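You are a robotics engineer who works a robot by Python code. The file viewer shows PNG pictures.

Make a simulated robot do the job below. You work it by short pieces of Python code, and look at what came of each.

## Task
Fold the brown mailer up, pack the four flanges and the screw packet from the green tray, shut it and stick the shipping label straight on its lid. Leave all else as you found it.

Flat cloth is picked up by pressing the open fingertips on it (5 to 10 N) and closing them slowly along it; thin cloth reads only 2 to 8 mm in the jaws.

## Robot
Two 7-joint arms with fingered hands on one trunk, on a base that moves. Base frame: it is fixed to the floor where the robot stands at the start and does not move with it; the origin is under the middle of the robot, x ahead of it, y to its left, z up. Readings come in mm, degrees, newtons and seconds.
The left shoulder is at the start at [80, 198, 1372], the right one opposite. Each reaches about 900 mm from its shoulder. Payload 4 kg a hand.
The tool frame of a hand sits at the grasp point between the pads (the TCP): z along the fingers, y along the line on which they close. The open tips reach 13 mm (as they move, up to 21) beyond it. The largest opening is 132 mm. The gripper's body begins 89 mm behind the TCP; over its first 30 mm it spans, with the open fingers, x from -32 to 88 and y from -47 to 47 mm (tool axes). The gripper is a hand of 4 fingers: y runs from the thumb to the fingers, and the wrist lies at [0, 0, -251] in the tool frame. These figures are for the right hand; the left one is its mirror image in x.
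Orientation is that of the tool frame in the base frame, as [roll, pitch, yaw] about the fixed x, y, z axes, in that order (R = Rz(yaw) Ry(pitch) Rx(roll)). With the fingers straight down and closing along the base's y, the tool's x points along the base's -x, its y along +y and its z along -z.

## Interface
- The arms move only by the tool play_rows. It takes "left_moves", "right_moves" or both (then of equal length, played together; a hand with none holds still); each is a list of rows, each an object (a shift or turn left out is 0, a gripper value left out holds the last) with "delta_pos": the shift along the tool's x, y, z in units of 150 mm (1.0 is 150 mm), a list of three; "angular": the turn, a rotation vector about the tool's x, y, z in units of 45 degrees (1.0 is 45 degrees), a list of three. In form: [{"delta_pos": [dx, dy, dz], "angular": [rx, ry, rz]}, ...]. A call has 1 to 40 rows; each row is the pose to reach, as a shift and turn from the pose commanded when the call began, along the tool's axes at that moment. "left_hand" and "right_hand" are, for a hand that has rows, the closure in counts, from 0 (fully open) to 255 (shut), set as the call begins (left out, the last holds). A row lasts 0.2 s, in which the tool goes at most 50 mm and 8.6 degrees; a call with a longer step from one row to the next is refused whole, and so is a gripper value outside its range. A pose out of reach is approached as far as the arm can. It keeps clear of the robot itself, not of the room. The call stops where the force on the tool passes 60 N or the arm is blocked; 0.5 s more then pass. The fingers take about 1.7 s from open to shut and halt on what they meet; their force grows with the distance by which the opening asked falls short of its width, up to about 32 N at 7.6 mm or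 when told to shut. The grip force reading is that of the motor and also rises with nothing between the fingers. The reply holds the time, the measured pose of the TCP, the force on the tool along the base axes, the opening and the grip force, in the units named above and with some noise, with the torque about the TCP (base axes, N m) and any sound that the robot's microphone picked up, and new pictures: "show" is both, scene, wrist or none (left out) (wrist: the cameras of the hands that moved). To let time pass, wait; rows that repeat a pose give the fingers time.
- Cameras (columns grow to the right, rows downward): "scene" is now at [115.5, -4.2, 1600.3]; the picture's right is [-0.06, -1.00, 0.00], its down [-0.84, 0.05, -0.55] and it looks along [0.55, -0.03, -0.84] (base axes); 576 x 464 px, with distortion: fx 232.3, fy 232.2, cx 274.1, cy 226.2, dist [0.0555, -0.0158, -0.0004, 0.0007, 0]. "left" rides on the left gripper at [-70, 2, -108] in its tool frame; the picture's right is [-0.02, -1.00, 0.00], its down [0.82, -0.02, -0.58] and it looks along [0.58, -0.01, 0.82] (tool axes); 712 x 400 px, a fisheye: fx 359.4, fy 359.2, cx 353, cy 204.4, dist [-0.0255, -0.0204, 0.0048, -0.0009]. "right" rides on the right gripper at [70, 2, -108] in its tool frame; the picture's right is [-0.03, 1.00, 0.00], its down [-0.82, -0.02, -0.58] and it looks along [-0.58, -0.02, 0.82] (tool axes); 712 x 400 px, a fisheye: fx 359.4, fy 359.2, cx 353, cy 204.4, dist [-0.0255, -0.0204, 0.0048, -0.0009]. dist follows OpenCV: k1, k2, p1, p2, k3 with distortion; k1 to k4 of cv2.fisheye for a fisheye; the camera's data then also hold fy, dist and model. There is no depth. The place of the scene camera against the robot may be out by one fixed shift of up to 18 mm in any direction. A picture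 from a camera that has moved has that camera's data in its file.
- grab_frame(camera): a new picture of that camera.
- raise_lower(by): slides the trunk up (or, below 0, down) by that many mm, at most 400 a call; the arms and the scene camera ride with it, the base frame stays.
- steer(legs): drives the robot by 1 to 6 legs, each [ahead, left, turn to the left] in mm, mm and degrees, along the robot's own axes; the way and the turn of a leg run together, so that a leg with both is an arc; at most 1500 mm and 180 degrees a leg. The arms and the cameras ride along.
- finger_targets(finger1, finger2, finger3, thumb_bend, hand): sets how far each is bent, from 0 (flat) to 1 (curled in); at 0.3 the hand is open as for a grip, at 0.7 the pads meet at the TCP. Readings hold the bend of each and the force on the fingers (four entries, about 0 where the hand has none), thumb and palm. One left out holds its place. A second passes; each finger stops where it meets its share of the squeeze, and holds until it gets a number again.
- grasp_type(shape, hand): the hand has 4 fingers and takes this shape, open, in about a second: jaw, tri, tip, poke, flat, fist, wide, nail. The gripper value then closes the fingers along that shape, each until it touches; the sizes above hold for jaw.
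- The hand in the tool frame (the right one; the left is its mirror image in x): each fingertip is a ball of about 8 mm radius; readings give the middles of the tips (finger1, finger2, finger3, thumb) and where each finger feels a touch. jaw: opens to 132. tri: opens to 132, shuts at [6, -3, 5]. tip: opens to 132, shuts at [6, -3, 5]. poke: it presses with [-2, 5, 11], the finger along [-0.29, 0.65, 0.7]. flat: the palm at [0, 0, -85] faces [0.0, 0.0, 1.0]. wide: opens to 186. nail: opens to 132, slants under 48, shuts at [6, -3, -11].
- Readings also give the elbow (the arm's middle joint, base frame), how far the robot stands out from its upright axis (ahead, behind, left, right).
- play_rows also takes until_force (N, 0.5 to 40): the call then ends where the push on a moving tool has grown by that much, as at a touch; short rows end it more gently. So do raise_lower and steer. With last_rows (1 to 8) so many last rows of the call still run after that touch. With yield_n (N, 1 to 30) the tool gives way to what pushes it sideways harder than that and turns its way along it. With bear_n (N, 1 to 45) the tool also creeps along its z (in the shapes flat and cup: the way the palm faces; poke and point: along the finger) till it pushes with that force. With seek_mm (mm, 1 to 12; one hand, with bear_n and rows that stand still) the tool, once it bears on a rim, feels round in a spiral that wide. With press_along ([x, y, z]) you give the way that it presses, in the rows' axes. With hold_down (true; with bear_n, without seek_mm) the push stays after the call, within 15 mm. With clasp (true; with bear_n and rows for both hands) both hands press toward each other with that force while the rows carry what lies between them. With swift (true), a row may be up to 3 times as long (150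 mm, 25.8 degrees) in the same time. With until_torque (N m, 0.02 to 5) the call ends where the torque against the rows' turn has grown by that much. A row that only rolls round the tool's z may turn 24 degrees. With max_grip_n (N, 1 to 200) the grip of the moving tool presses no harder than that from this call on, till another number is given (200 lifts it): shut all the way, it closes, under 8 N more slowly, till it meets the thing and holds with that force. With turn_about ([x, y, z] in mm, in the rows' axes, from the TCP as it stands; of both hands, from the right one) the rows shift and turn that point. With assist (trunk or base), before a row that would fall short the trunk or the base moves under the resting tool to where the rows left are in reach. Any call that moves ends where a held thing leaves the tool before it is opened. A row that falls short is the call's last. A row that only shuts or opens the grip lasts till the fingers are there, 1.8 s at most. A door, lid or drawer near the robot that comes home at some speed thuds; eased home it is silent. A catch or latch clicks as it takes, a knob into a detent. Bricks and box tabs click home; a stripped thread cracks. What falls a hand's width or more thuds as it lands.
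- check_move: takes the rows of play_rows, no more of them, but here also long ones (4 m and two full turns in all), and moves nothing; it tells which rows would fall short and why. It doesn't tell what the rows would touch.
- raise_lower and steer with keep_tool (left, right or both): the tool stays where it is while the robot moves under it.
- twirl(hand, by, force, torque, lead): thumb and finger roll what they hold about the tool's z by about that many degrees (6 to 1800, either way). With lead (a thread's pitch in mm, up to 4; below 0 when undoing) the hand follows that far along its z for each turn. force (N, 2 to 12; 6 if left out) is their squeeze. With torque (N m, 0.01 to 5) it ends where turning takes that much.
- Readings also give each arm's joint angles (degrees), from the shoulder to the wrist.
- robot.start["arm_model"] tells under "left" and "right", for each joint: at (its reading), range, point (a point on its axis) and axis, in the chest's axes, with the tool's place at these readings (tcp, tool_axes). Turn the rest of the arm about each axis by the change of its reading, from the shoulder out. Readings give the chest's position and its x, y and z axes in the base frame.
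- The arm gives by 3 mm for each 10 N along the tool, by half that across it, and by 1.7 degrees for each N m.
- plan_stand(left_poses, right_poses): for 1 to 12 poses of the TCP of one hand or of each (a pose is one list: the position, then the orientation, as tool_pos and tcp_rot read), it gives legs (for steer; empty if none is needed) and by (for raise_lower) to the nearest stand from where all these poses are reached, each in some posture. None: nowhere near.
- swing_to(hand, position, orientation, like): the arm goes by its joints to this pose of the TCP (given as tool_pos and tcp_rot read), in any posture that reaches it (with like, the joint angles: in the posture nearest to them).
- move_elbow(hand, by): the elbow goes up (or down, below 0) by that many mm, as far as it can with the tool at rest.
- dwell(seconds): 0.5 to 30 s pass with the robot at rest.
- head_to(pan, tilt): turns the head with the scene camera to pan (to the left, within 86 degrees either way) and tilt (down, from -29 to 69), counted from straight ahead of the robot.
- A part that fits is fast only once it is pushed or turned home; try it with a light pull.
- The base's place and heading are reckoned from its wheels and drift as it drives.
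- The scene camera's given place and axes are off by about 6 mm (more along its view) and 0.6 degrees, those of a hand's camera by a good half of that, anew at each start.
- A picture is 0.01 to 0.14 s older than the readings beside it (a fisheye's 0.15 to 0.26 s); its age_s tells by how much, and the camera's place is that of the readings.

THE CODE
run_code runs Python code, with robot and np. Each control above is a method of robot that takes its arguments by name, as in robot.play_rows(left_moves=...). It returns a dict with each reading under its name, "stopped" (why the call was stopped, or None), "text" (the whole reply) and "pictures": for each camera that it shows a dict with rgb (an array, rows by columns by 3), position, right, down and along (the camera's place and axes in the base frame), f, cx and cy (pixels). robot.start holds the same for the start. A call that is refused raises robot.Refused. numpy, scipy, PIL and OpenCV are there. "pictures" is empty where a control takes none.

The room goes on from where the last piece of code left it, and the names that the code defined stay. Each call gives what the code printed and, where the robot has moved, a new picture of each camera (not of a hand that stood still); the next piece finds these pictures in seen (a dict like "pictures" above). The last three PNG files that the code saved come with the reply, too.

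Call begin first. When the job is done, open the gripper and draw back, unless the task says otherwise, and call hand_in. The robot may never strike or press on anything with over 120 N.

Request:
begin()

```text
The code runs in /workdir/runs/start0.
time: 0.0
left_tool_pos: [416.8, 409.5, 951.9]
left_tcp_rot: [180.0, 0.1, -180.0]
left_ft_force: [-0.2, -0.1, 0.1]
left_wrist_torque: [-0.02, 0.02, -0.02]
left_grip_width: 131.8
left_finger_force: 0.0
left_shape: jaw
left_bend: [0.3, 0.3, 0.3, 0.3]
left_finger forces: [0.0, 0.0, 0.1, 0.0, 0.0, 0.1]
left_fingertips: [[-17.4, 74.6, 5.2], [18.7, 74.3, 4.7], [18.3, -74.4, 5.1], [-18.3, -73.8, 5.0]]
left_joint angles: [32.2, -12.4, 54.9, 72.4, 64.5, -153.2, 122.3]
left_elbow: [169.7, 252.4, 1110.0]
right_tool_pos: [375.4, -264.9, 953.0]
right_tcp_rot: [180.0, 0.0, 180.0]
right_ft_force: [0.4, 0.3, -1.1]
right_wrist_torque: [0.03, -0.03, -0.01]
right_grip_width: 131.7
right_finger_force: 0.0
right_shape: jaw
right_bend: [0.3, 0.3, 0.3, 0.3]
right_finger forces: [0.1, 0.1, 0.0, 0.0, 0.1, 0.1]
right_fingertips: [[17.8, 73.9, 5.1], [-18.4, 73.7, 4.8], [-18.3, -73.4, 5.3], [18.1, -73.8, 4.3]]
right_joint angles: [12.9, -39.0, 68.2, 84.9, 117.0, 151.4, 14.1]
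right_elbow: [88.6, -199.6, 1111.2]
trunk travel left (down, up): [-782.0, 58.0]
robot x, y, heading: [-2.6, -0.0, 0.2]
stands out: [511.0, 275.0, 492.0, 347.0]
chest position: [1.7, 0.3, 1372.7]
chest axes: [[1.0, 0.0, -0.0014], [0.0, 1.0, -0.0004], [0.0014, 0.0004, 1.0]]
head pan, tilt: [-3.3, 56.7]
at 0 s; pictures: scene, right, left
```

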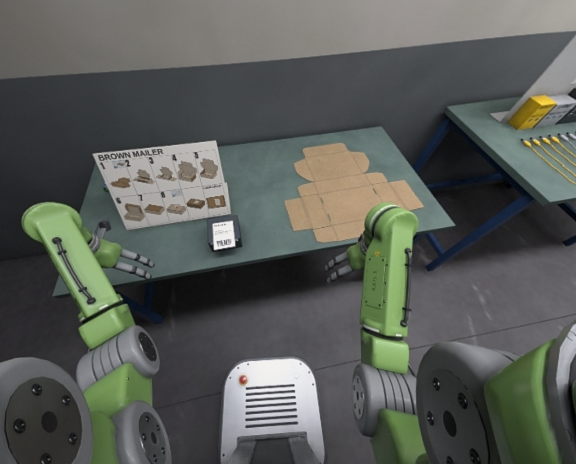

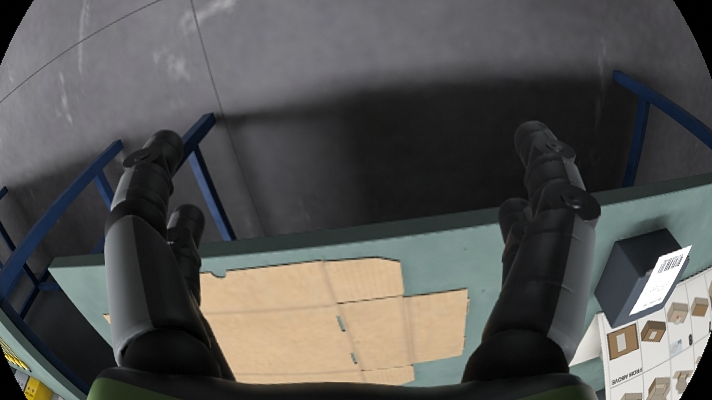

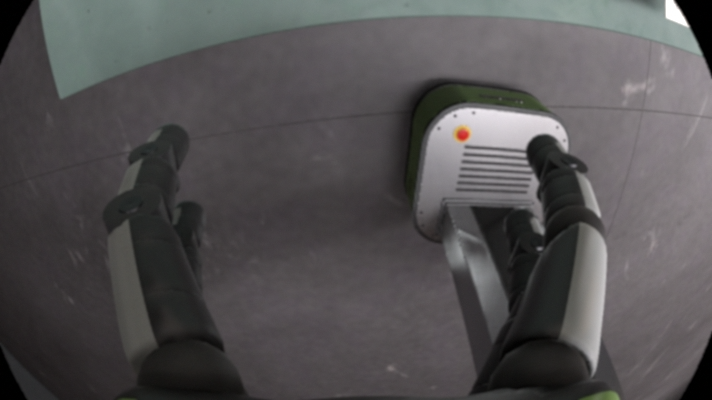

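```python
import numpy as np, cv2
from PIL import Image
print(robot.start.keys())
print(robot.start['arm_model'])
p=robot.start['pictures']
for k in p: print(k, {a:b for a,b in p[k].items() if a!='rgb'})
im=p['scene']['rgb']
Image.fromarray(im[130:260,80:250]).resize((1360,1040),Image.BICUBIC).save('a.png')
Image.fromarray(im[130:260,270:440]).resize((1360,1040),Image.BICUBIC).save('b.png')
```

```text
dict_keys(['stopped', 'text', 'time', 'left_tool_pos', 'left_tcp_rot', 'left_ft_force', 'left_wrist_torque', 'left_grip_width', 'left_finger_force', 'left_shape', 'left_bend', 'left_finger forces', 'left_fingertips', 'left_joint angles', 'left_elbow', 'right_tool_pos', 'right_tcp_rot', 'right_ft_force', 'right_wrist_torque', 'right_grip_width', 'right_finger_force', 'right_shape', 'right_bend', 'right_finger forces', 'right_fingertips', 'right_joint angles', 'right_elbow', 'trunk travel left (down, up)', 'robot x, y, heading', 'stands out', 'chest position', 'chest axes', 'head pan, tilt', 'pictures', 'arm_model'])
{'left': {'at': [32.2, -12.4, 54.87, 72.38, 64.48, -153.17, 122.27], 'range': [[-107.0, 107.0], [-66.0, 124.0], [-26.0, 95.0], [2.0, 147.0], [-164.0, 164.0], [-164.0, 164.0], [-172.0, 172.0]], 'point': [[78.0, 197.0, 100.4], [78.1, 197.0, 0.3], [47.8, 177.8, -163.7], [166.4, 252.5, -263.1], [254.2, 307.8, -254.6], [413.4, 408.1, -167.2], [413.5, 408.2, -237.2]], 'axis': [[-0.0014, -0.0004, 1.0], [0.5329, -0.8462, 0.0004], [0.5329, -0.8462, 0.0004], [0.5329, -0.8462, 0.0004], [-0.7673, -0.4834, -0.4214], [-0.4637, -0.7327, 0.4981], [-0.0022, -0.0015, 1.0]], 'slides': [False, False, False, False, False, False, False], 'tcp': [413.9, 408.4, -418.6], 'tool_axes': [[-1.0, 0.0004, -0.0022], [0.0004, 1.0, 0.0015], [0.0022, 0.0015, -1.0]]}, 'right': {'at': [12.9, -38.96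, 68.18, 84.9, 117.01, 151.4, 14.11], 'range': [[-107.0, 107.0], [-66.0, 124.0], [-26.0, 95.0], [2.0, 147.0], [-164.0, 164.0], [-164.0, 164.0], [-172.0, 172.0]], 'point': [[78.0, -198.1, 100.2], [78.1, -198.1, 0.2], [-24.6, -174.4, -130.6], [86.1, -199.7, -259.4], [187.3, -222.9, -252.2], [371.8, -265.2, -167.2], [371.9, -265.2, -237.2]], 'axis': [[0.0014, 0.0004, -1.0], [-0.2233, -0.9747, -0.0007], [-0.2233, -0.9747, -0.0007], [-0.2233, -0.9747, -0.0007], [0.8891, -0.204, 0.4098], [0.8408, 0.2111, -0.4986], [0.0019, 0.0003, -1.0]], 'slides': [False, False, False, False, False, False, False], 'tcp': [372.3, -265.2, -418.6], 'tool_axes': [[-1.0, 0.0001, -0.0019], [0.0001, 1.0, 0.0003], [0.0019, 0.0003, -1.0]]}}
scene {'position': array([ 115.5,   -4.2, 1600.3]), 'right': array([-5.710e-02, -9.984e-01,  5.000e-04]), 'down': array([-0.8354,  0.0476, -0.5475]), 'along': array([ 0.5466, -0.0317, -0.8368]), 'f': 232.3, 'cx': 274.1, 'cy': 226.2, 'fy': 232.2, 'dist': array([ 0.0555, -0.0158, -0.0004,  0.0007,  0.    ]), 'model': 'radial', 'age_s': 0.027}
right {'position': array([ 304.8, -262.3, 1060.5]), 'right': array([2.520e-02, 9.997e-01, 4.000e-04]), 'down': array([ 0.8161, -0.0208,  0.5776]), 'along': array([ 0.5775, -0.0142, -0.8163]), 'f': 359.4, 'cx': 353.0, 'cy': 204.4, 'fy': 359.2, 'dist': array([-0.0255, -0.0204,  0.0048, -0.0009]), 'model': 'fisheye', 'age_s': 0.215}
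left {'position': array([ 487.2,  410.3, 1060.1]), 'right': array([ 0.0242, -0.9997, -0.0016]), 'down': array([-0.8152, -0.0206,  0.5788]), 'along': array([-0.5786, -0.0126, -0.8154]), 'f': 359.4, 'cx': 353.0, 'cy': 204.4, 'fy': 359.2, 'dist': array([-0.0255, -0.0204,  0.0048, -0.0009]), 'model': 'fisheye', 'age_s': 0.225}
at 0 s; pictures: a.png, b.png
```

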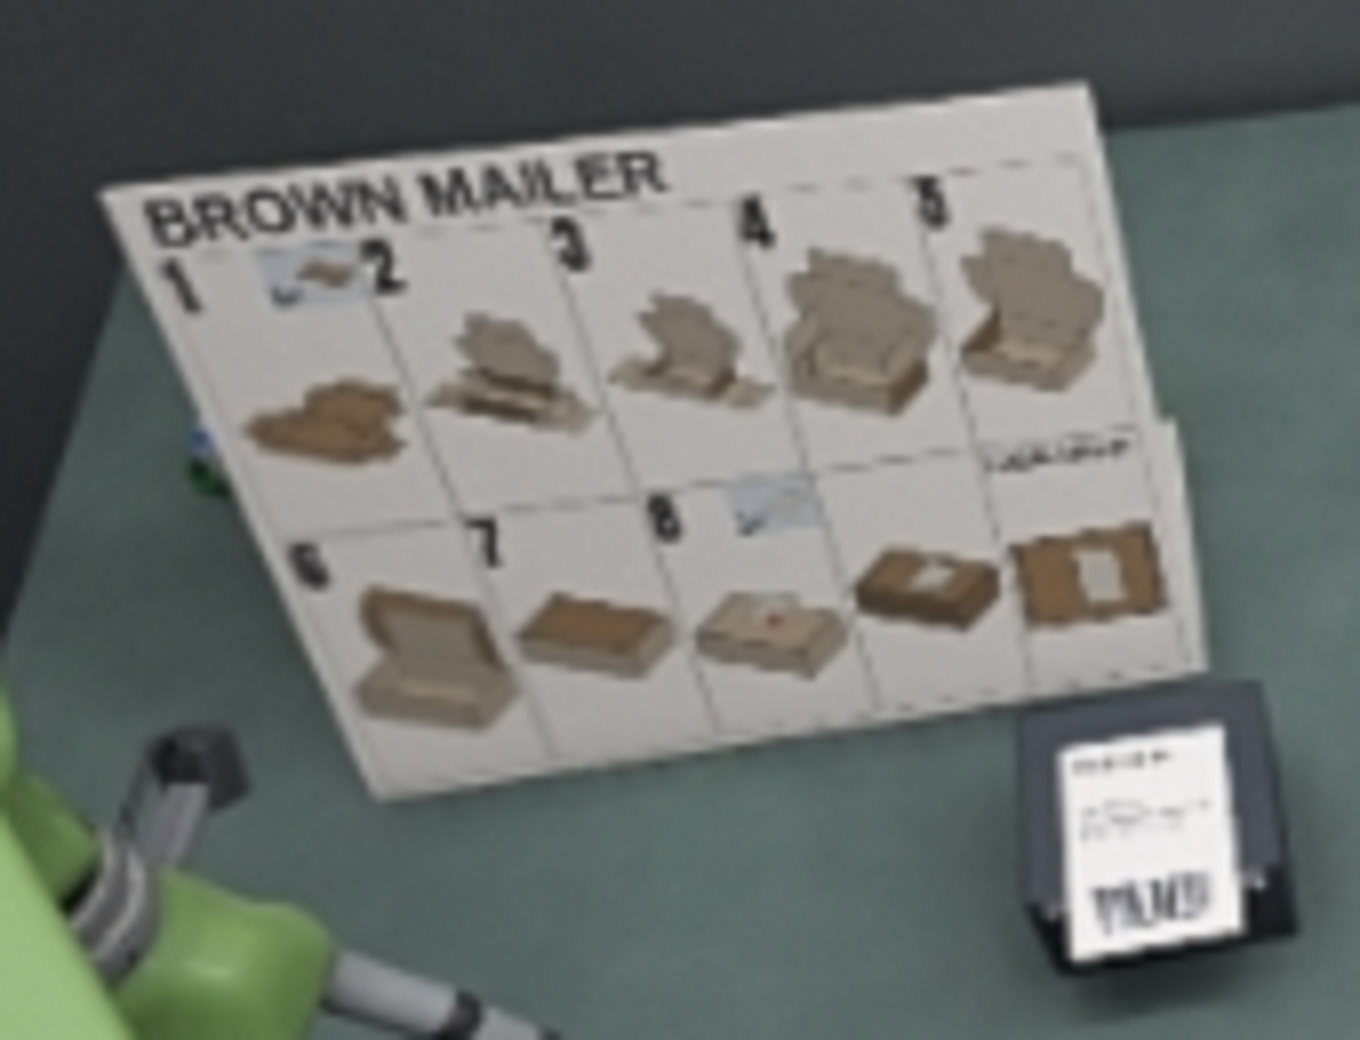

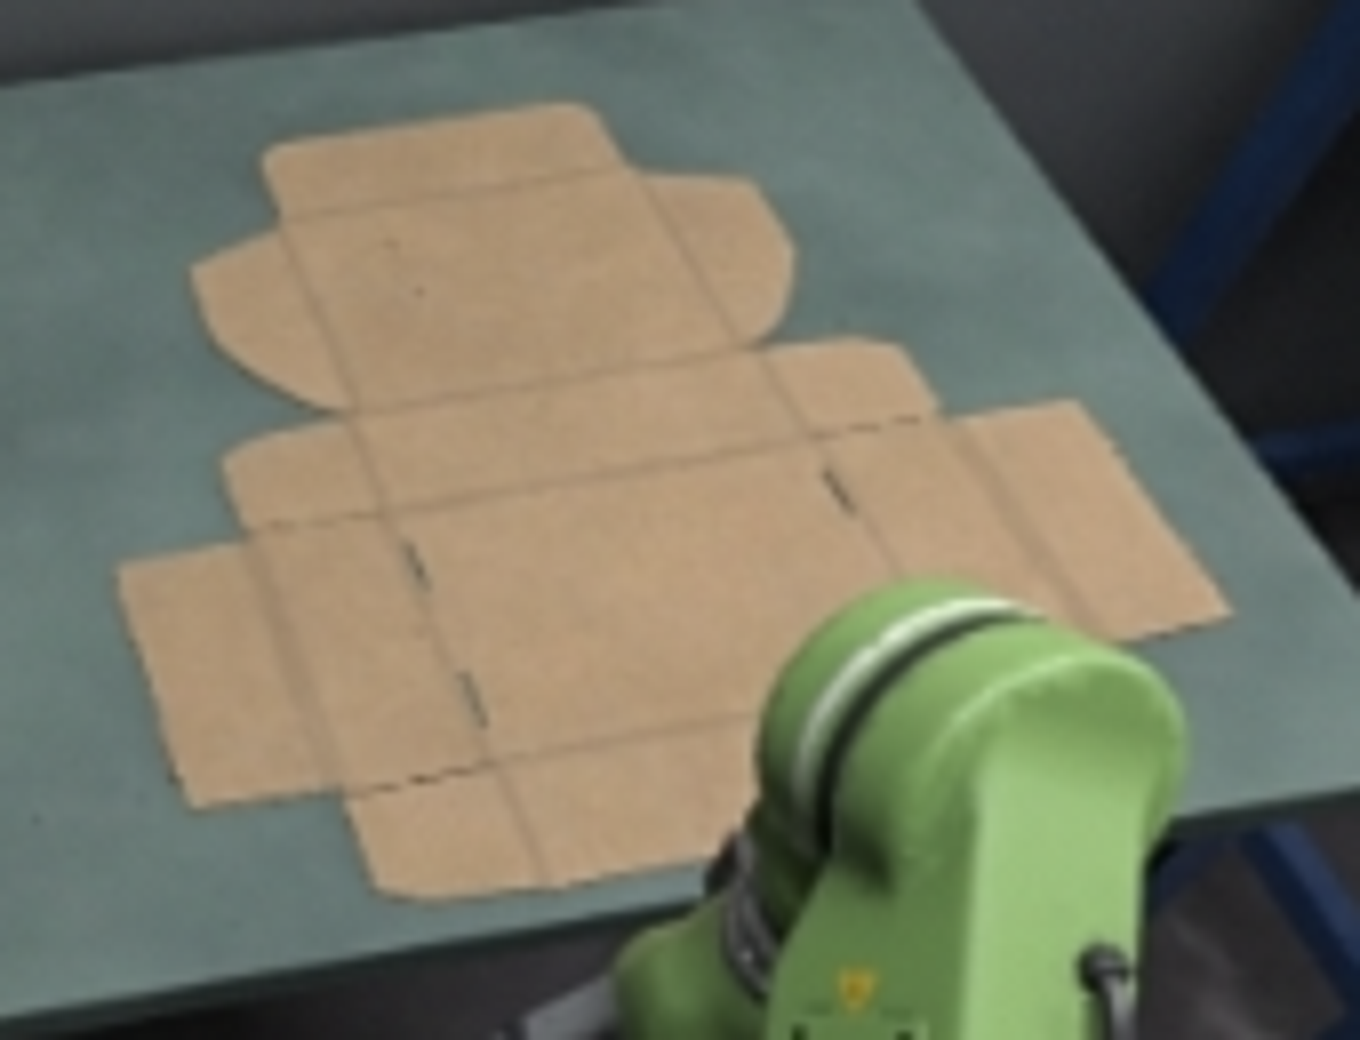

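```python
ims=[]
for pan,tilt in [(60,35),(20,35),(-30,35),(-75,35)]:
    r=robot.head_to(pan=pan,tilt=tilt)
    ims.append(r['pictures']['scene']['rgb'])
Image.fromarray(np.vstack([np.hstack(ims[:2]),np.hstack(ims[2:])])).save('a.png')
r=robot.head_to(pan=0,tilt=50)
print(r['text'])
```

```text
time: 8.2
left_tool_pos: [416.8, 409.9, 952.2]
left_tcp_rot: [180.0, 0.0, -180.0]
left_ft_force: [-0.6, -0.1, -0.3]
left_wrist_torque: [-0.02, 0.0, -0.03]
left_grip_width: 131.8
left_finger_force: 0.0
left_shape: jaw
left_bend: [0.3, 0.3, 0.3, 0.3]
left_finger forces: [0.1, 0.0, 0.0, 0.0, 0.1, 0.0]
left_fingertips: [[-17.4, 74.6, 5.2], [18.7, 74.3, 4.7], [18.3, -74.4, 5.1], [-18.3, -73.8, 5.0]]
left_joint angles: [32.2, -12.3, 55.0, 72.2, 64.6, -153.3, 122.3]
left_elbow: [169.7, 252.4, 1110.0]
right_tool_pos: [375.2, -265.2, 953.1]
right_tcp_rot: [-179.9, 0.0, 180.0]
right_ft_force: [0.0, 0.0, -0.3]
right_wrist_torque: [-0.02, 0.0, -0.02]
right_grip_width: 131.7
right_finger_force: 0.0
right_shape: jaw
right_bend: [0.3, 0.3, 0.3, 0.3]
right_finger forces: [0.0, 0.0, 0.0, 0.1, 0.0, 0.0]
right_fingertips: [[17.8, 73.9, 5.1], [-18.4, 73.7, 4.8], [-18.3, -73.4, 5.3], [18.1, -73.8, 4.3]]
right_joint angles: [12.9, -39.0, 68.3, 84.8, 116.9, 151.5, 14.0]
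right_elbow: [88.6, -199.6, 1111.2]
trunk travel left (down, up): [-782.0, 58.0]
robot x, y, heading: [-2.6, -0.0, 0.2]
stands out: [511.0, 275.0, 493.0, 348.0]
chest position: [1.7, 0.3, 1372.7]
chest axes: [[1.0, 0.0, -0.0014], [0.0, 1.0, -0.0004], [0.0014, 0.0004, 1.0]]
head pan, tilt: [0.0, 50.0]
at 8 s; pictures: scene, a.png
```

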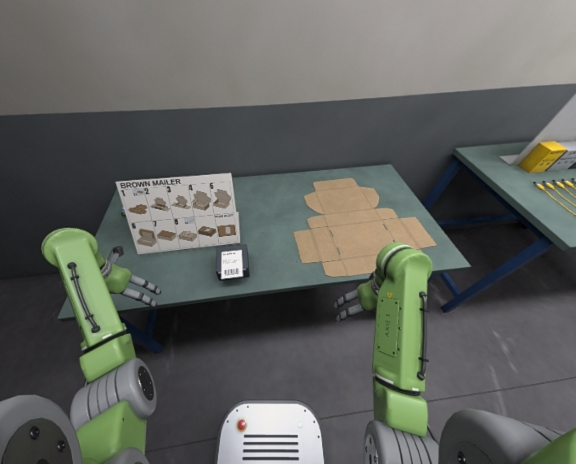

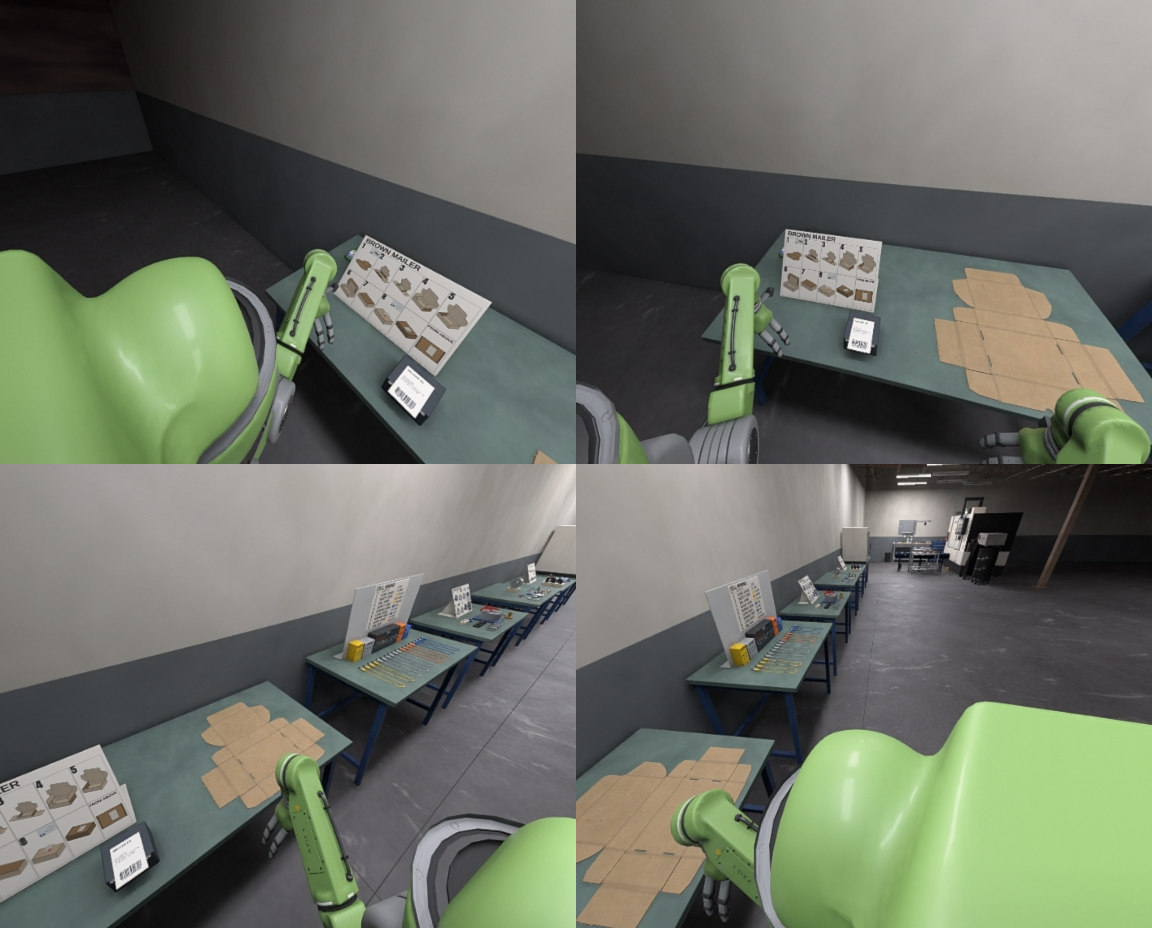

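```python
lib = r'''
import numpy as np, cv2
from PIL import Image, ImageDraw
from scipy.spatial.transform import Rotation as Rot, Slerp
def A(*x): return np.array(x,float)
def unit(v): v=np.array(v,float); return v/np.linalg.norm(v)
def Kof(c): return np.array([[c['f'],0,c['cx']],[0,c.get('fy',c['f']),c['cy']],[0,0,1.]])
def Rc(c): return np.array([c['right'],c['down'],c['along']],float)
def ray(c,uv):
    pts=np.array(uv,float).reshape(-1,1,2)
    if c['model']=='fisheye':
        u=pts.reshape(-1,2); x=(u[:,0]-c['cx'])/c['f']; y=(u[:,1]-c['cy'])/c['fy']; td=np.hypot(x,y)+1e-12; k=c['dist']; t=td.copy()
        for i in range(20): t=td/(1+k[0]*t**2+k[1]*t**4+k[2]*t**6+k[3]*t**8)
        d=np.c_[np.sin(t)*x/td,np.sin(t)*y/td,np.cos(t)]
    else:
        n=cv2.undistortPointsIter(pts,Kof(c),np.array(c['dist'],float),None,None,(3,50,1e-9)).reshape(-1,2)
        d=np.c_[n,np.ones(len(n))]
    d=d@Rc(c); d/=np.linalg.norm(d,axis=1)[:,None]
    return d
def onz(c,uv,z):
    d=ray(c,uv); p=np.array(c['position'],float)
    o=p+d*((z-p[2])/d[:,2])[:,None]
    return o[0] if np.ndim(uv)==1 else o
def onplane(c,uv,p0,n):
    d=ray(c,uv); p=np.array(c['position'],float); n=np.array(n,float)
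    o=p+d*(((np.array(p0)-p)@n)/(d@n))[:,None]
    return o[0] if np.ndim(uv)==1 else o
def proj(c,P):
    P=np.array(P,float); one=P.ndim==1; q=(P.reshape(-1,3)-c['position'])@Rc(c).T; k=c['dist']
    if c['model']=='fisheye':
        r=np.hypot(q[:,0],q[:,1])+1e-12; t=np.arctan2(r,q[:,2]); t=np.minimum(t,1.6); td=t*(1+k[0]*t**2+k[1]*t**4+k[2]*t**6+k[3]*t**8)
        x=td*q[:,0]/r; y=td*q[:,1]/r
    else:
        zz=np.maximum(q[:,2],1e-3); a=q[:,0]/zz; b=q[:,1]/zz; r2=np.minimum(a*a+b*b,3.5); s=1+k[0]*r2+k[1]*r2**2
        x=a*s+2*k[2]*a*b+k[3]*(r2+2*a*a); y=b*s+k[2]*(r2+2*b*b)+2*k[3]*a*b
    o=np.c_[x*c['f']+c['cx'],y*c['fy']+c['cy']]
    return o[0] if one else o
def tri(*obs):
    M=np.zeros((3,3)); b=np.zeros(3)
    for c,uv in obs:
        d=ray(c,uv)[0]; Q=np.eye(3)-np.outer(d,d); M+=Q; b+=Q@c['position']
    P=np.linalg.solve(M,b)
    return P,[round(float(np.linalg.norm(proj(c,P)-uv)),1) for c,uv in obs]
def ortho(c,z,x0,x1,y0,y1,s=2,grid=50,fn=None,T=None):
    xs=np.arange(x1,x0,-1/s); ys=np.arange(y1,y0,-1/s)
    X,Y=np.meshgrid(xs,ys,indexing='ij'); P=np.c_[X.ravel(),Y.ravel(),np.full(X.size,z)]
    if T is not None: P=T(P)
    uv=proj(c,P).astype(np.float32).reshape(X.shape+(2,))
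    im=cv2.remap(c['rgb'],uv[...,0],uv[...,1],cv2.INTER_CUBIC)
    im=Image.fromarray(im); d=ImageDraw.Draw(im,'RGBA')
    if grid:
        for x in np.arange(np.ceil(x0/grid)*grid,x1,grid):
            d.line([(0,(x1-x)*s),(im.size[0],(x1-x)*s)],fill=(255,255,0,60)); d.text((2,(x1-x)*s),str(int(x)),fill=(255,255,0,255))
        for y in np.arange(np.ceil(y0/grid)*grid,y1,grid):
            d.line([((y1-y)*s,0),((y1-y)*s,im.size[1])],fill=(255,255,0,60)); d.text(((y1-y)*s+2,2),str(int(y)),fill=(255,255,0,255))
    if fn: im.save(fn)
    return im
def crop(c,u0,v0,u1,v1,s=4,fn=None,pts=None,lines=None,tick=20,gain=1.0):
    rgb=c['rgb'][v0:v1,u0:u1]
    if gain!=1: rgb=np.clip(rgb.astype(float)*gain,0,255).astype(np.uint8)
    im=Image.fromarray(rgb); im=im.resize((int(im.size[0]*s),int(im.size[1]*s)),Image.BICUBIC); d=ImageDraw.Draw(im,'RGBA')
    if tick:
        for u in range(int(np.ceil(u0/tick))*tick,u1,tick): d.line([((u-u0+.5)*s,0),((u-u0+.5)*s,6)],fill='yellow'); d.text(((u-u0+.5)*s+2,6),str(u),fill='yellow')
        for v in range(int(np.ceil(v0/tick))*tick,v1,tick): d.line([(0,(v-v0+.5)*s),(6,(v-v0+.5)*s)],fill='yellow'); d.text((8,(v-v0+.5)*s-4),str(v),fill='yellow')
    if pts is not None:
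        for q in proj(c,np.array(pts).reshape(-1,3)):
            x,y=(q[0]-u0+.5)*s,(q[1]-v0+.5)*s; d.ellipse([x-3,y-3,x+3,y+3],outline='red')
    if lines is not None:
        for L in lines:
            L=np.array(L,float); LL=np.vstack([np.linspace(L[i],L[i+1],12) for i in range(len(L)-1)])
            q=proj(c,LL); d.line([((a-u0+.5)*s,(b-v0+.5)*s) for a,b in q],fill=(0,255,255,150))
    if fn: im.save(fn)
    return im
def eul(r): return Rot.from_euler('xyz',r,degrees=True).as_matrix()
def toeul(R): return Rot.from_matrix(R).as_euler('xyz',degrees=True)
def rot(ax,deg): return Rot.from_rotvec(unit(ax)*np.radians(deg)).as_matrix()
def frame(z,y):
    z=unit(z); y=np.array(y,float); y=unit(y-z*(y@z)); return np.c_[np.cross(y,z),y,z]
def grab(cam):
    r=robot.grab_frame(camera=cam)
    return r['pictures'][cam]
'''
open('lib1.py','w').write(lib); exec(lib)
np.set_printoptions(precision=1,suppress=True,linewidth=160)
S0=robot.start['pictures']
print(tri((S0['scene'],(270+190/8,130+806/8)),(S0['right'],(468,288))))
print(tri((S0['scene'],(270+345/8,130+796/8)),(S0['right'],(404,296))))
print(tri((S0['scene'],(455,226)),(S0['right'],(49,257))))
print(tri((S0['scene'],(53,295)),(S0['left'],(61,99))))
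r=robot.grab_frame(camera='scene'); print(r.keys())
```

```text
(array([ 637.1, -121.5,  769.3]), [1.6, 5.3])
(array([ 632.7, -203.7,  779.4]), [2.0, 6.8])
(array([ 625.2, -804.9,  751.4]), [0.5, 1.1])
(array([414.3, 741.6, 766.9]), [2.3, 4.8])
dict_keys(['stopped', 'text', 'taken', 'pictures'])
at 8 s; pictures: none, as the robot has not moved
```

```python
c=grab('scene')
ortho(c,755,300,1500,-950,950,s=0.75,grid=100,fn='a.png')
print(onz(S0['scene'],[(53,295),(455,226),(381,126)],755))
```

```text
[[ 421.6  760.7  755. ]
 [ 624.9 -800.8  755. ]
 [1336.9 -705.7  755. ]]
at 8 s; pictures: a.png
```

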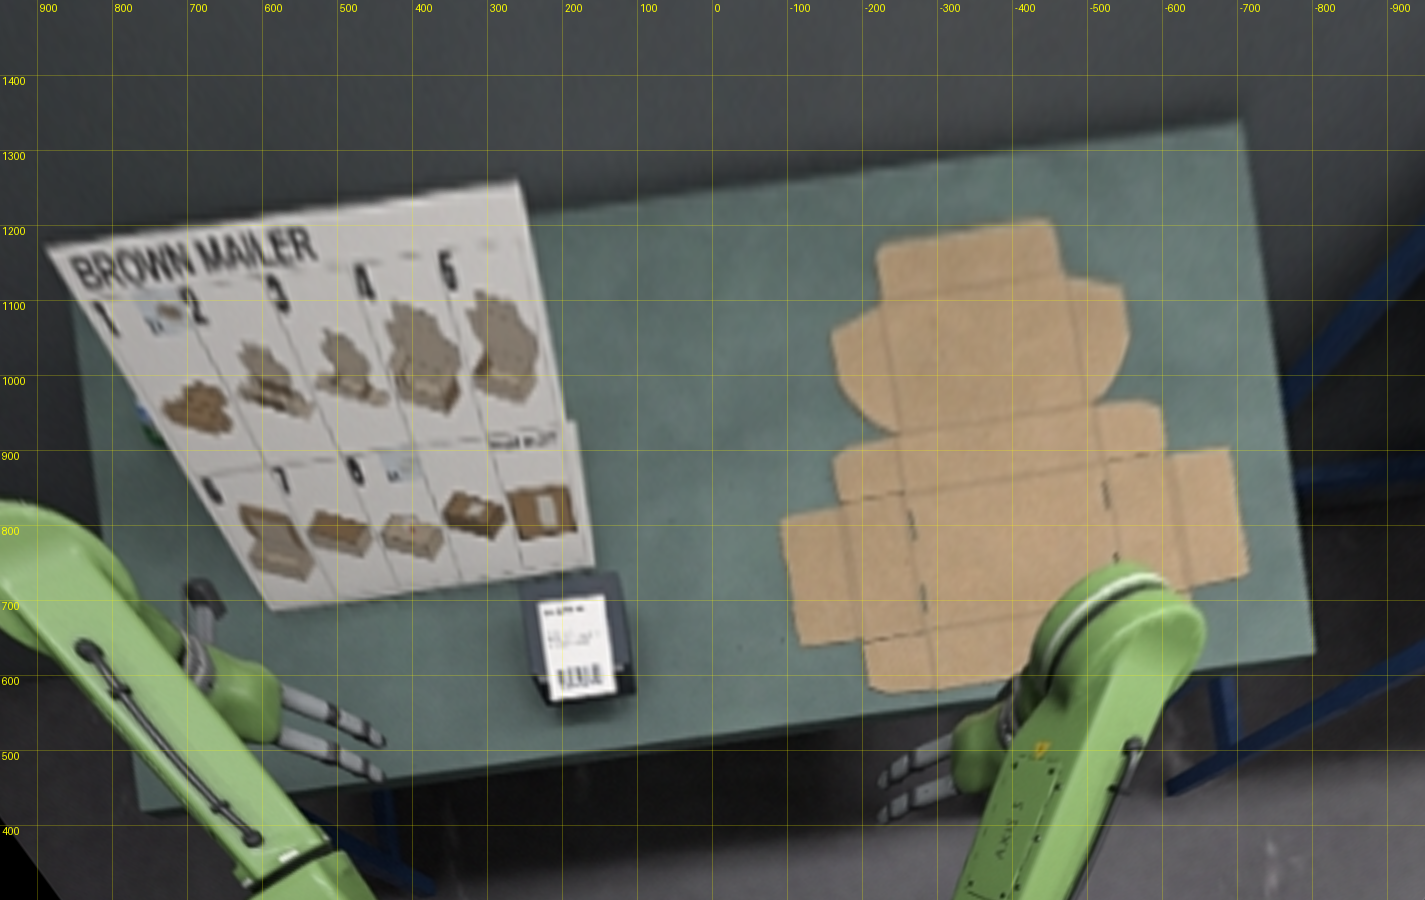

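```python
lib2 = r'''
ST={'last':None,'cmd':{}}
def upd(r):
    ST['last']=r; return r
def meas(h,r=None):
    r=r or ST['last']; return np.array(r[h+'_tool_pos'],float), eul(r[h+'_tcp_rot'])
def resync(h=None):
    for k in ([h] if h else ['left','right']): ST['cmd'][k]=meas(k)
def cmd(h): return ST['cmd'][h]
def brief(r=None,hs=('left','right')):
    r=r or ST['last']
    if r.get('stopped'): print('STOPPED:',r['stopped'])
    known=('time','left_','right_','trunk','robot x','stands','chest','head')
    ex=[l for l in r['text'].split('\n') if not l.startswith(known)]
    if ex: print('  TEXT:',' | '.join(ex))
    for h in hs:
        print(' ',h[0].upper(),'p',np.array(r[h+'_tool_pos']),'r',np.array(r[h+'_tcp_rot']),'F',np.array(r[h+'_ft_force']),'w',r[h+'_grip_width'],'g',r[h+'_finger_force'],'ff',r[h+'_finger forces'])
def angd(R0,R1): return np.degrees(Rot.from_matrix(R0.T@R1).magnitude())
def interp(paths,step=30,astep=7):
    """paths: dict hand-> list of (p,R) of same length, starting after current cmd; returns dense dict"""
    hs=list(paths); out={h:[] for h in hs}; prev={h:cmd(h) for h in hs}
    for i in range(len(paths[hs[0]])):
        n=1; tg={}
        for h in hs:
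            p,R=paths[h][i]; p=prev[h][0] if p is None else np.array(p,float); R=prev[h][1] if R is None else R; tg[h]=(p,R)
            n=max(n,int(np.ceil(np.linalg.norm(p-prev[h][0])/step-1e-6)),int(np.ceil(angd(prev[h][1],R)/astep-1e-6)))
        for h in hs:
            p0,R0=prev[h]; p,R=tg[h]; rv=Rot.from_matrix(R0.T@R).as_rotvec()
            for k in range(1,n+1): out[h].append((p0+(p-p0)*k/n, R0@Rot.from_rotvec(rv*k/n).as_matrix()))
            prev[h]=tg[h]
    return out
def torows(h,poses):
    p0,R0=cmd(h)
    return [{'delta_pos':list(map(float,R0.T@(p-p0)/150)),'angular':list(map(float,np.degrees(Rot.from_matrix(R0.T@R).as_rotvec())/45))} for p,R in poses]
def go(left=None,right=None,step=30,astep=7,lg=None,rg=None,hold=0,quiet=False,**kw):
    paths={}
    for h,v in (('left',left),('right',right)):
        if v is not None: paths[h]=v if isinstance(v,list) else [v]
    if lg is not None and 'left' not in paths: paths['left']=[(None,None)]*(len(paths['right']) if paths else 1)
    if rg is not None and 'right' not in paths: paths['right']=[(None,None)]*(len(paths['left']) if paths else 1)
    d=interp(paths,step,astep); hs=list(d)
    for h in hs: d[h]+= [d[h][-1]]*hold
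    n=len(d[hs[0]]); nch=int(np.ceil(n/40)); sz=int(np.ceil(n/nch))
    for s in range(0,n,sz):
        a=dict(kw)
        for h in hs: a[h+'_moves']=torows(h,d[h][s:s+sz])
        if lg is not None: a['left_hand']=int(lg)
        if rg is not None: a['right_hand']=int(rg)
        r=upd(robot.play_rows(**a))
        if r['stopped'] or 'bear_n' in kw or 'yield_n' in kw:
            for h in hs: resync(h)
            if r['stopped']: break
        else:
            bad=False
            for h in hs:
                ST['cmd'][h]=d[h][s:s+sz][-1]
                e=np.linalg.norm(meas(h)[0]-cmd(h)[0]); ea=angd(meas(h)[1],cmd(h)[1]); F=np.linalg.norm(r[h+'_ft_force'])
                if e>3+0.35*F or ea>3+0.3*F:
                    print('  !! off',h,round(e,1),round(ea,1)); resync(h); bad=True
            if bad: break
    if not quiet or r['stopped']: brief(r,hs)
    return r
def check(left=None,right=None):
    a={}
    for h,v in (('left',left),('right',right)):
        if v is not None: a[h+'_moves']=torows(h,v if isinstance(v,list) else [v])
    r=robot.check_move(**a); print(r['text']); return r
def drive(*legs,**kw):
    r=upd(robot.steer(legs=[list(map(float,l)) for l in legs],**kw)); resync(); print('base',r['robot x, y, heading'],r['stopped']); return r
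def lift(by,**kw):
    r=upd(robot.raise_lower(by=by,**kw)); resync(); print('chest',r['chest position'],r['stopped']); return r
def head(p,t):
    r=upd(robot.head_to(pan=p,tilt=t)); return r['pictures']['scene']
def shape(h,s): 
    return upd(robot.grasp_type(shape=s,hand=h))
def swing(h,p,R,like=None):
    a=dict(hand=h,position=list(map(float,p)),orientation=list(map(float,toeul(R))))
    if like is not None: a['like']=list(map(float,like))
    r=upd(robot.swing_to(**a)); resync(h); brief(r,[h]); print('  q',r[h+'_joint angles']); return r
def dwell(s=0.5): return upd(robot.dwell(seconds=s))
def goto_base(x,y,hd):
    bx,by,bh=ST['last']['robot x, y, heading']; c,s=np.cos(np.radians(bh)),np.sin(np.radians(bh)); dx,dy=x-bx,y-by
    legs=[]
    if abs(hd-bh)>0.3:
        legs.append([0,0,hd-bh]); c,s=np.cos(np.radians(hd)),np.sin(np.radians(hd))
    legs.append([c*dx+s*dy,-s*dx+c*dy,0])
    return drive(*legs)
'''
open('lib2.py','w').write(lib2); exec(lib2)
dwell(0.5); resync()
go(left=(A(400,350,1120),None),right=(A(400,-300,1120),None))
print(ST['last']['left_joint angles'],ST['last']['right_joint angles'],ST['last']['chest position'])
r=drive([0,0,7.2],[0,650,0])
```

```text
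!! off left 118.9 0.0
  !! off right 132.5 0.1
  TEXT: right hand out of reach, approached as far as the arm can: row 2 (row 2: the arm would meet the robot's body; short by 16.0 mm and 0.0 degrees) | left joints allow a turn about the tool's z of: [300.0, -50.0] | right joints allow a turn about the tool's z of: [170.0, 0.0]
  L p [ 408.8  388.2 1007.8] r [ 180.    0. -180.] F [-0.2  0.  -0.2] w 131.8 g 0.0 ff [0.1, 0.1, 0.0, 0.0, 0.0, 0.0]
  R p [ 379.7 -274.4  991.6] r [180.   0. 180.] F [-0.5  0.5  0.2] w 131.7 g 0.0 ff [0.1, 0.0, 0.0, 0.0, 0.0, 0.0]
[30.0, -22.3, 73.4, 65.2, 68.3, -157.5, 128.3] [14.3, -37.0, 69.9, 84.7, 107.3, 162.2, 3.1] [1.6, 2.2, 1389.7]
base [-76.3, 630.3, 7.6] None
at 14 s; pictures: scene, right, left
```

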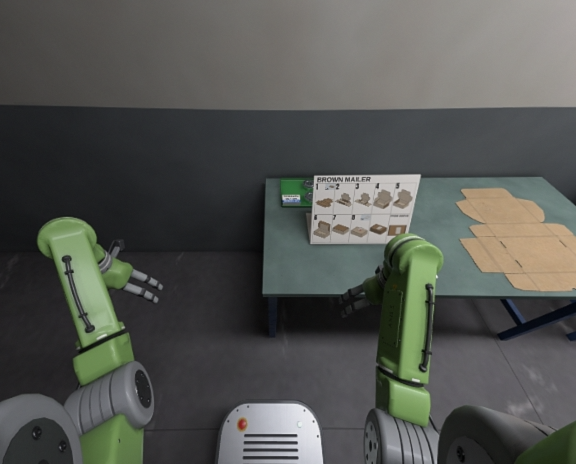

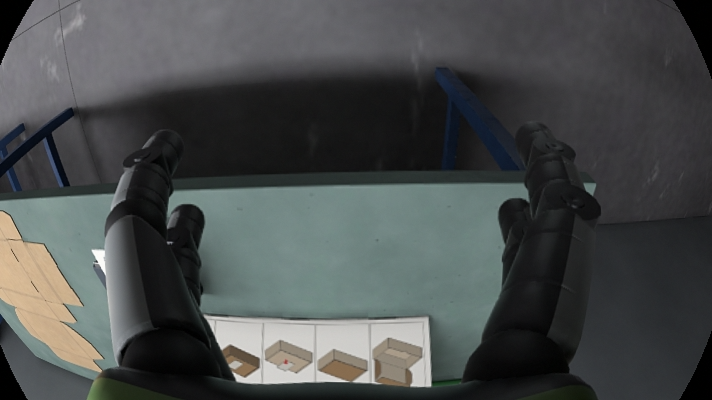

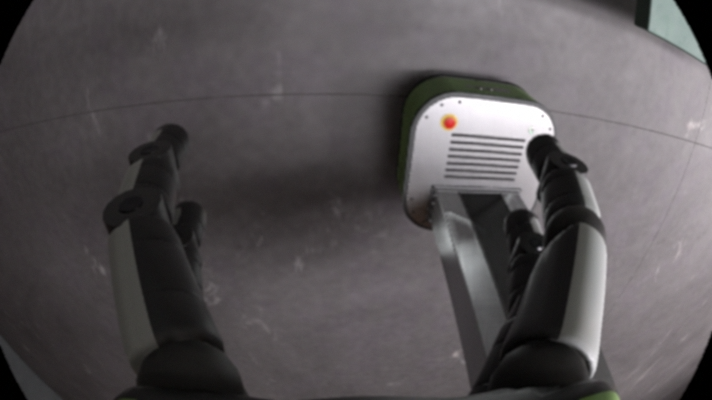

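```python
lib3 = r'''
TH=7.5; RT=rot([0,0,1],TH)   # table axes in base frame
def tcam(c):
    if c.get('T'): return c
    c=dict(c)
    for k in ('position','right','down','along'): c[k]=RT.T@np.array(c[k],float)
    c['T']=True; return c
def meas(h,r=None):
    r=r or ST['last']; return RT.T@np.array(r[h+'_tool_pos'],float), RT.T@eul(r[h+'_tcp_rot'])
def force(h,r=None):
    r=r or ST['last']; return RT.T@np.array(r[h+'_ft_force'],float)
def tips(h,r=None):
    r=r or ST['last']; p,R=meas(h,r); return p+np.array(r[h+'_fingertips'])@R.T
def grab(cam): return tcam(robot.grab_frame(camera=cam)['pictures'][cam])
def head(p,t):
    r=upd(robot.head_to(pan=p,tilt=t)); return tcam(r['pictures']['scene'])
def brief(r=None,hs=('left','right')):
    r=r or ST['last']
    if r.get('stopped'): print('STOPPED:',r['stopped'])
    known=('time','left_','right_','trunk','robot x','stands','chest','head','left joints allow','right joints allow')
    ex=[l for l in r['text'].split('\n') if not l.startswith(known)]
    if ex: print('  TEXT:',' | '.join(ex))
    for h in hs:
        p,R=meas(h,r)
        print(' ',h[0].upper(),'p',p,'F',force(h,r),'w',r[h+'_grip_width'],'g',r[h+'_finger_force'],'ff',r[h+'_finger forces'])
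def swing(h,p,R,like=None):
    a=dict(hand=h,position=list(map(float,RT@np.array(p,float))),orientation=list(map(float,toeul(RT@R))))
    if like is not None: a['like']=list(map(float,like))
    r=upd(robot.swing_to(**a)); resync(h); brief(r,[h]); print('  q',r[h+'_joint angles']); return r
def base():
    bx,by,bh=ST['last']['robot x, y, heading']; p=RT.T@A(bx,by,0); return A(p[0],p[1],bh-TH)
def drive(*legs,**kw):
    r=upd(robot.steer(legs=[list(map(float,l)) for l in legs],**kw)); resync(); print('base',base(),r['stopped']); return r
def goto_base(x,y,hd=0,**kw):
    bx,by,bh=base(); dx,dy=x-bx,y-by; legs=[]
    if abs(hd-bh)>0.7: legs.append([0,0,hd-bh]); bh=hd
    c,s=np.cos(np.radians(bh)),np.sin(np.radians(bh))
    if np.hypot(dx,dy)>1: legs.append([c*dx+s*dy,-s*dx+c*dy,0])
    return drive(*legs,**kw)
AM=robot.start['arm_model']
def _rv(a,t):
    K=np.array([[0,-a[2],a[1]],[a[2],0,-a[0]],[-a[1],a[0],0]]); return np.eye(3)+np.sin(t)*K+(1-np.cos(t))*K@K
_AM={h:dict(at=np.array(AM[h]['at']),pt=np.array(AM[h]['point']),ax=np.array([unit(a) for a in AM[h]['axis']]),tcp=np.array(AM[h]['tcp']),R=np.array(AM[h]['tool_axes']).T,rg=np.array(AM[h]['range'])) for h in ('left','right')}
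def fk(h,q):
    m=_AM[h]; R=np.eye(3); t=np.zeros(3); P=[];X=[]
    for i in range(7):
        P.append(R@m['pt'][i]+t); X.append(R@m['ax'][i])
        Ri=_rv(m['ax'][i],np.radians(q[i]-m['at'][i])); ti=m['pt'][i]-Ri@m['pt'][i]
        t=R@ti+t; R=R@Ri
    return R@m['tcp']+t,R@m['R'],np.array(P),np.array(X)
def chest(r=None):
    r=r or ST['last']; return RT.T@np.array(r['chest position']),RT.T@np.array(r['chest axes']).T
def ik(h,p,R,q0,ch=None,it=80,mg=3):
    cp,cR=ch or chest(); p=cR.T@(np.array(p,float)-cp); R=cR.T@R; m=_AM[h]; q=np.array(q0,float); lo=m['rg'][:,0]+mg; hi=m['rg'][:,1]-mg
    for k in range(it):
        pp,RR,P,X=fk(h,q); e=np.r_[(p-pp)/300,Rot.from_matrix(R@RR.T).as_rotvec()]
        if np.linalg.norm(e)<1e-3: break
        J=np.vstack([np.cross(X,pp-P).T/300,X.T]); w=np.ones(7)
        for _ in range(3):
            Jw=J*w; dq=w*(Jw.T@np.linalg.solve(Jw@Jw.T+1e-3*np.eye(6),e))
            b=((q<=lo+1e-6)&(dq<0))|((q>=hi-1e-6)&(dq>0))
            if not b.any(): break
            w[b]=0
        dq=np.degrees(dq); dq*=min(1,20/ (np.abs(dq).max()+1e-9)); q=np.clip(q+dq,lo,hi)
    return q,np.linalg.norm(e[:3])*300,np.degrees(np.linalg.norm(e[3:]))
def iks(h,p,R,ch=None,n=14,seed=0):
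    rs=np.random.RandomState(seed); m=_AM[h]; out=[]
    for k in range(n):
        q0=rs.uniform(m['rg'][:,0],m['rg'][:,1])*0.8; q0[:4]=[rs.uniform(-30,30),10,45,70]
        q,e,ea=ik(h,p,R,q0,ch)
        if e<1 and ea<0.5 and not any(np.abs(q[4:]-o[4:]).max()<45 for o in out): out.append(q)
    return out
def Q(h): return np.array(ST['last'][h+'_joint angles'])
RD=np.diag([-1.,1,-1])
'''
open('lib3.py','w').write(lib3); exec(lib3)
resync()
for h in ('left','right'):
    p,R,P,X=fk(h,Q(h)); cp,cR=chest(); print(cp+cR@p,meas(h)[0], angd(cR@R,meas(h)[1]))
print(base())
c=grab('scene'); SC1=c
crop(c,255,160,435,260,s=7,fn='a.png')
```

```text
[ 410.8 1025.4 1008.1] [ 413.6 1025.1 1007. ] 0.12286559769887231
[381.2 364.3 992.8] [382.9 364.  991.9] 0.23739369539432886
[  6.6 634.9   0.1]
at 14 s; pictures: a.png
```

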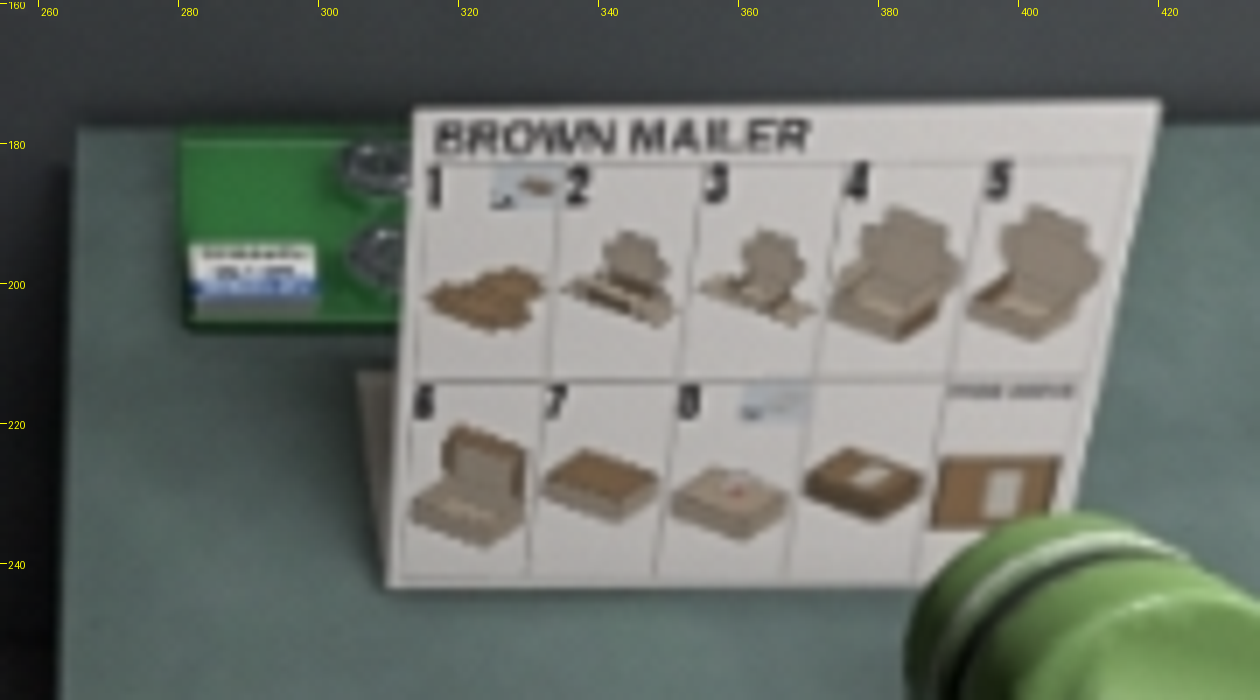

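```python
s0=tcam(S0['scene'])
def cp_(x,y): return (255+x/7-.5,160+y/7-.5)
def c0_(x,y): return (80+x/8-.5,130+y/8-.5)
for n,a,b in [('TL',(413,105),(100,190)),('TR',(1162,100),(1088,84)),('BL',(388,587),(376,800))]:
    print(n,tri((SC1,cp_(*a)),(s0,c0_(*b))))
print('corner',tri((SC1,(262.5,294)),(s0,(53,295))), tri((SC1,(543,177)),(s0,(381,126))))
print(onz(SC1,[cp_(180,330),cp_(180,130),cp_(357,370),cp_(385,165),cp_(390,258),cp_(253,280)],760))
print(Q('right'),Q('left'))
```

```text
TL (array([ 893.6,  481.5, 1039.8]), [0.2, 0.2])
TR (array([ 898.3,   56.2, 1037.8]), [0.0, 0.0])
BL (array([739. , 479. , 779.5]), [0.1, 0.1])
corner (array([506.6, 683.7, 772.5]), [0.6, 0.6]) (array([1212.6, -858.6,  769.6]), [0.2, 0.2])
[[ 989.6  608.   760. ]
 [1225.3  604.6  760. ]
 [ 948.9  478.9  760. ]
 [1180.4  436.7  760. ]
 [1068.8  443.3  760. ]
 [1043.8  551.   760. ]]
[ 14.6 -36.9  69.8  84.6 107.5 162.1   2.9] [  29.8  -22.5   73.5   65.3   68.2 -157.5  128.4]
at 14 s; pictures: none, as the robot has not moved
```

```python
goto_base(130,540)
R=frame([0.407,0,-0.914],[0,1,0])
check(right=[(A(620,300,980),R),(A(710,330,970),R)])
```

```text
base [125.  543.4   0.2] None
every row is in reach
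right fingertips at the last pose, as now bent (base frame): [[635.0, 493.0, 960.0], [668.0, 497.0, 975.0], [687.0, 351.0, 975.0], [655.0, 346.0, 960.0]]
at 16 s; pictures: scene, right, left
```

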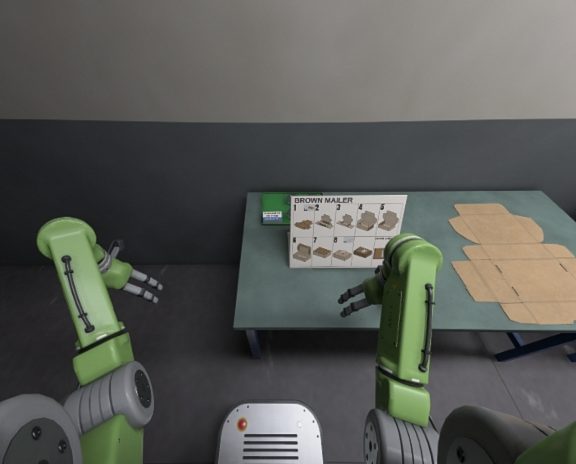

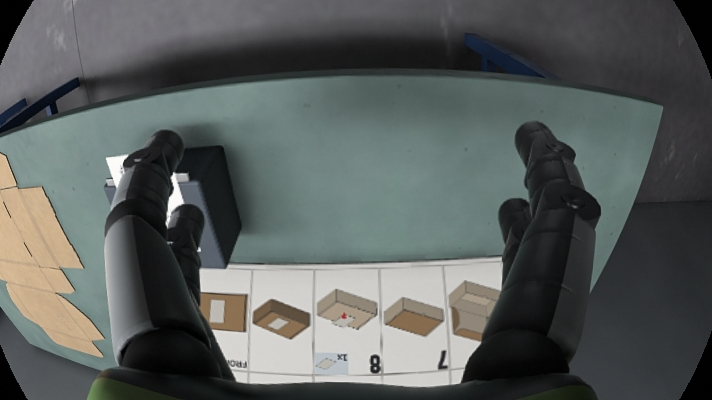

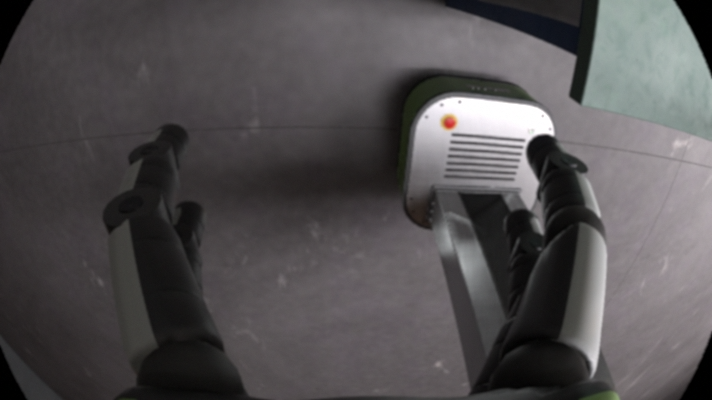

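```python
go(right=[(A(620,300,980),R),(A(730,345,960),R)],hold=2)
c1=grab('right')
go(right=(A(730,185,960),R),hold=2)
c2=grab('right')
def sheetT(P):
    up=unit([156,0,260]); return A(739,0,775)+np.outer(P[:,0],up)+np.outer(P[:,1],[0,1,0])
ortho(c1,0,-10,320,200,500,s=3.5,grid=0,T=sheetT,fn='a.png')
ortho(c2,0,-10,320,30,330,s=3.5,grid=0,T=sheetT,fn='b.png')
```

```text
R p [730.4 345.  961.6] F [ 0.  -0.4  0.3] w 131.7 g 0.1 ff [0.1, 0.1, 0.0, 0.1, 0.0, 0.0]
  R p [729.1 185.9 959.4] F [-0.9  0.3 -0.3] w 131.7 g 0.0 ff [0.0, 0.1, 0.0, 0.1, 0.0, 0.0]
at 21 s; pictures: scene, right, a.png, b.png
```

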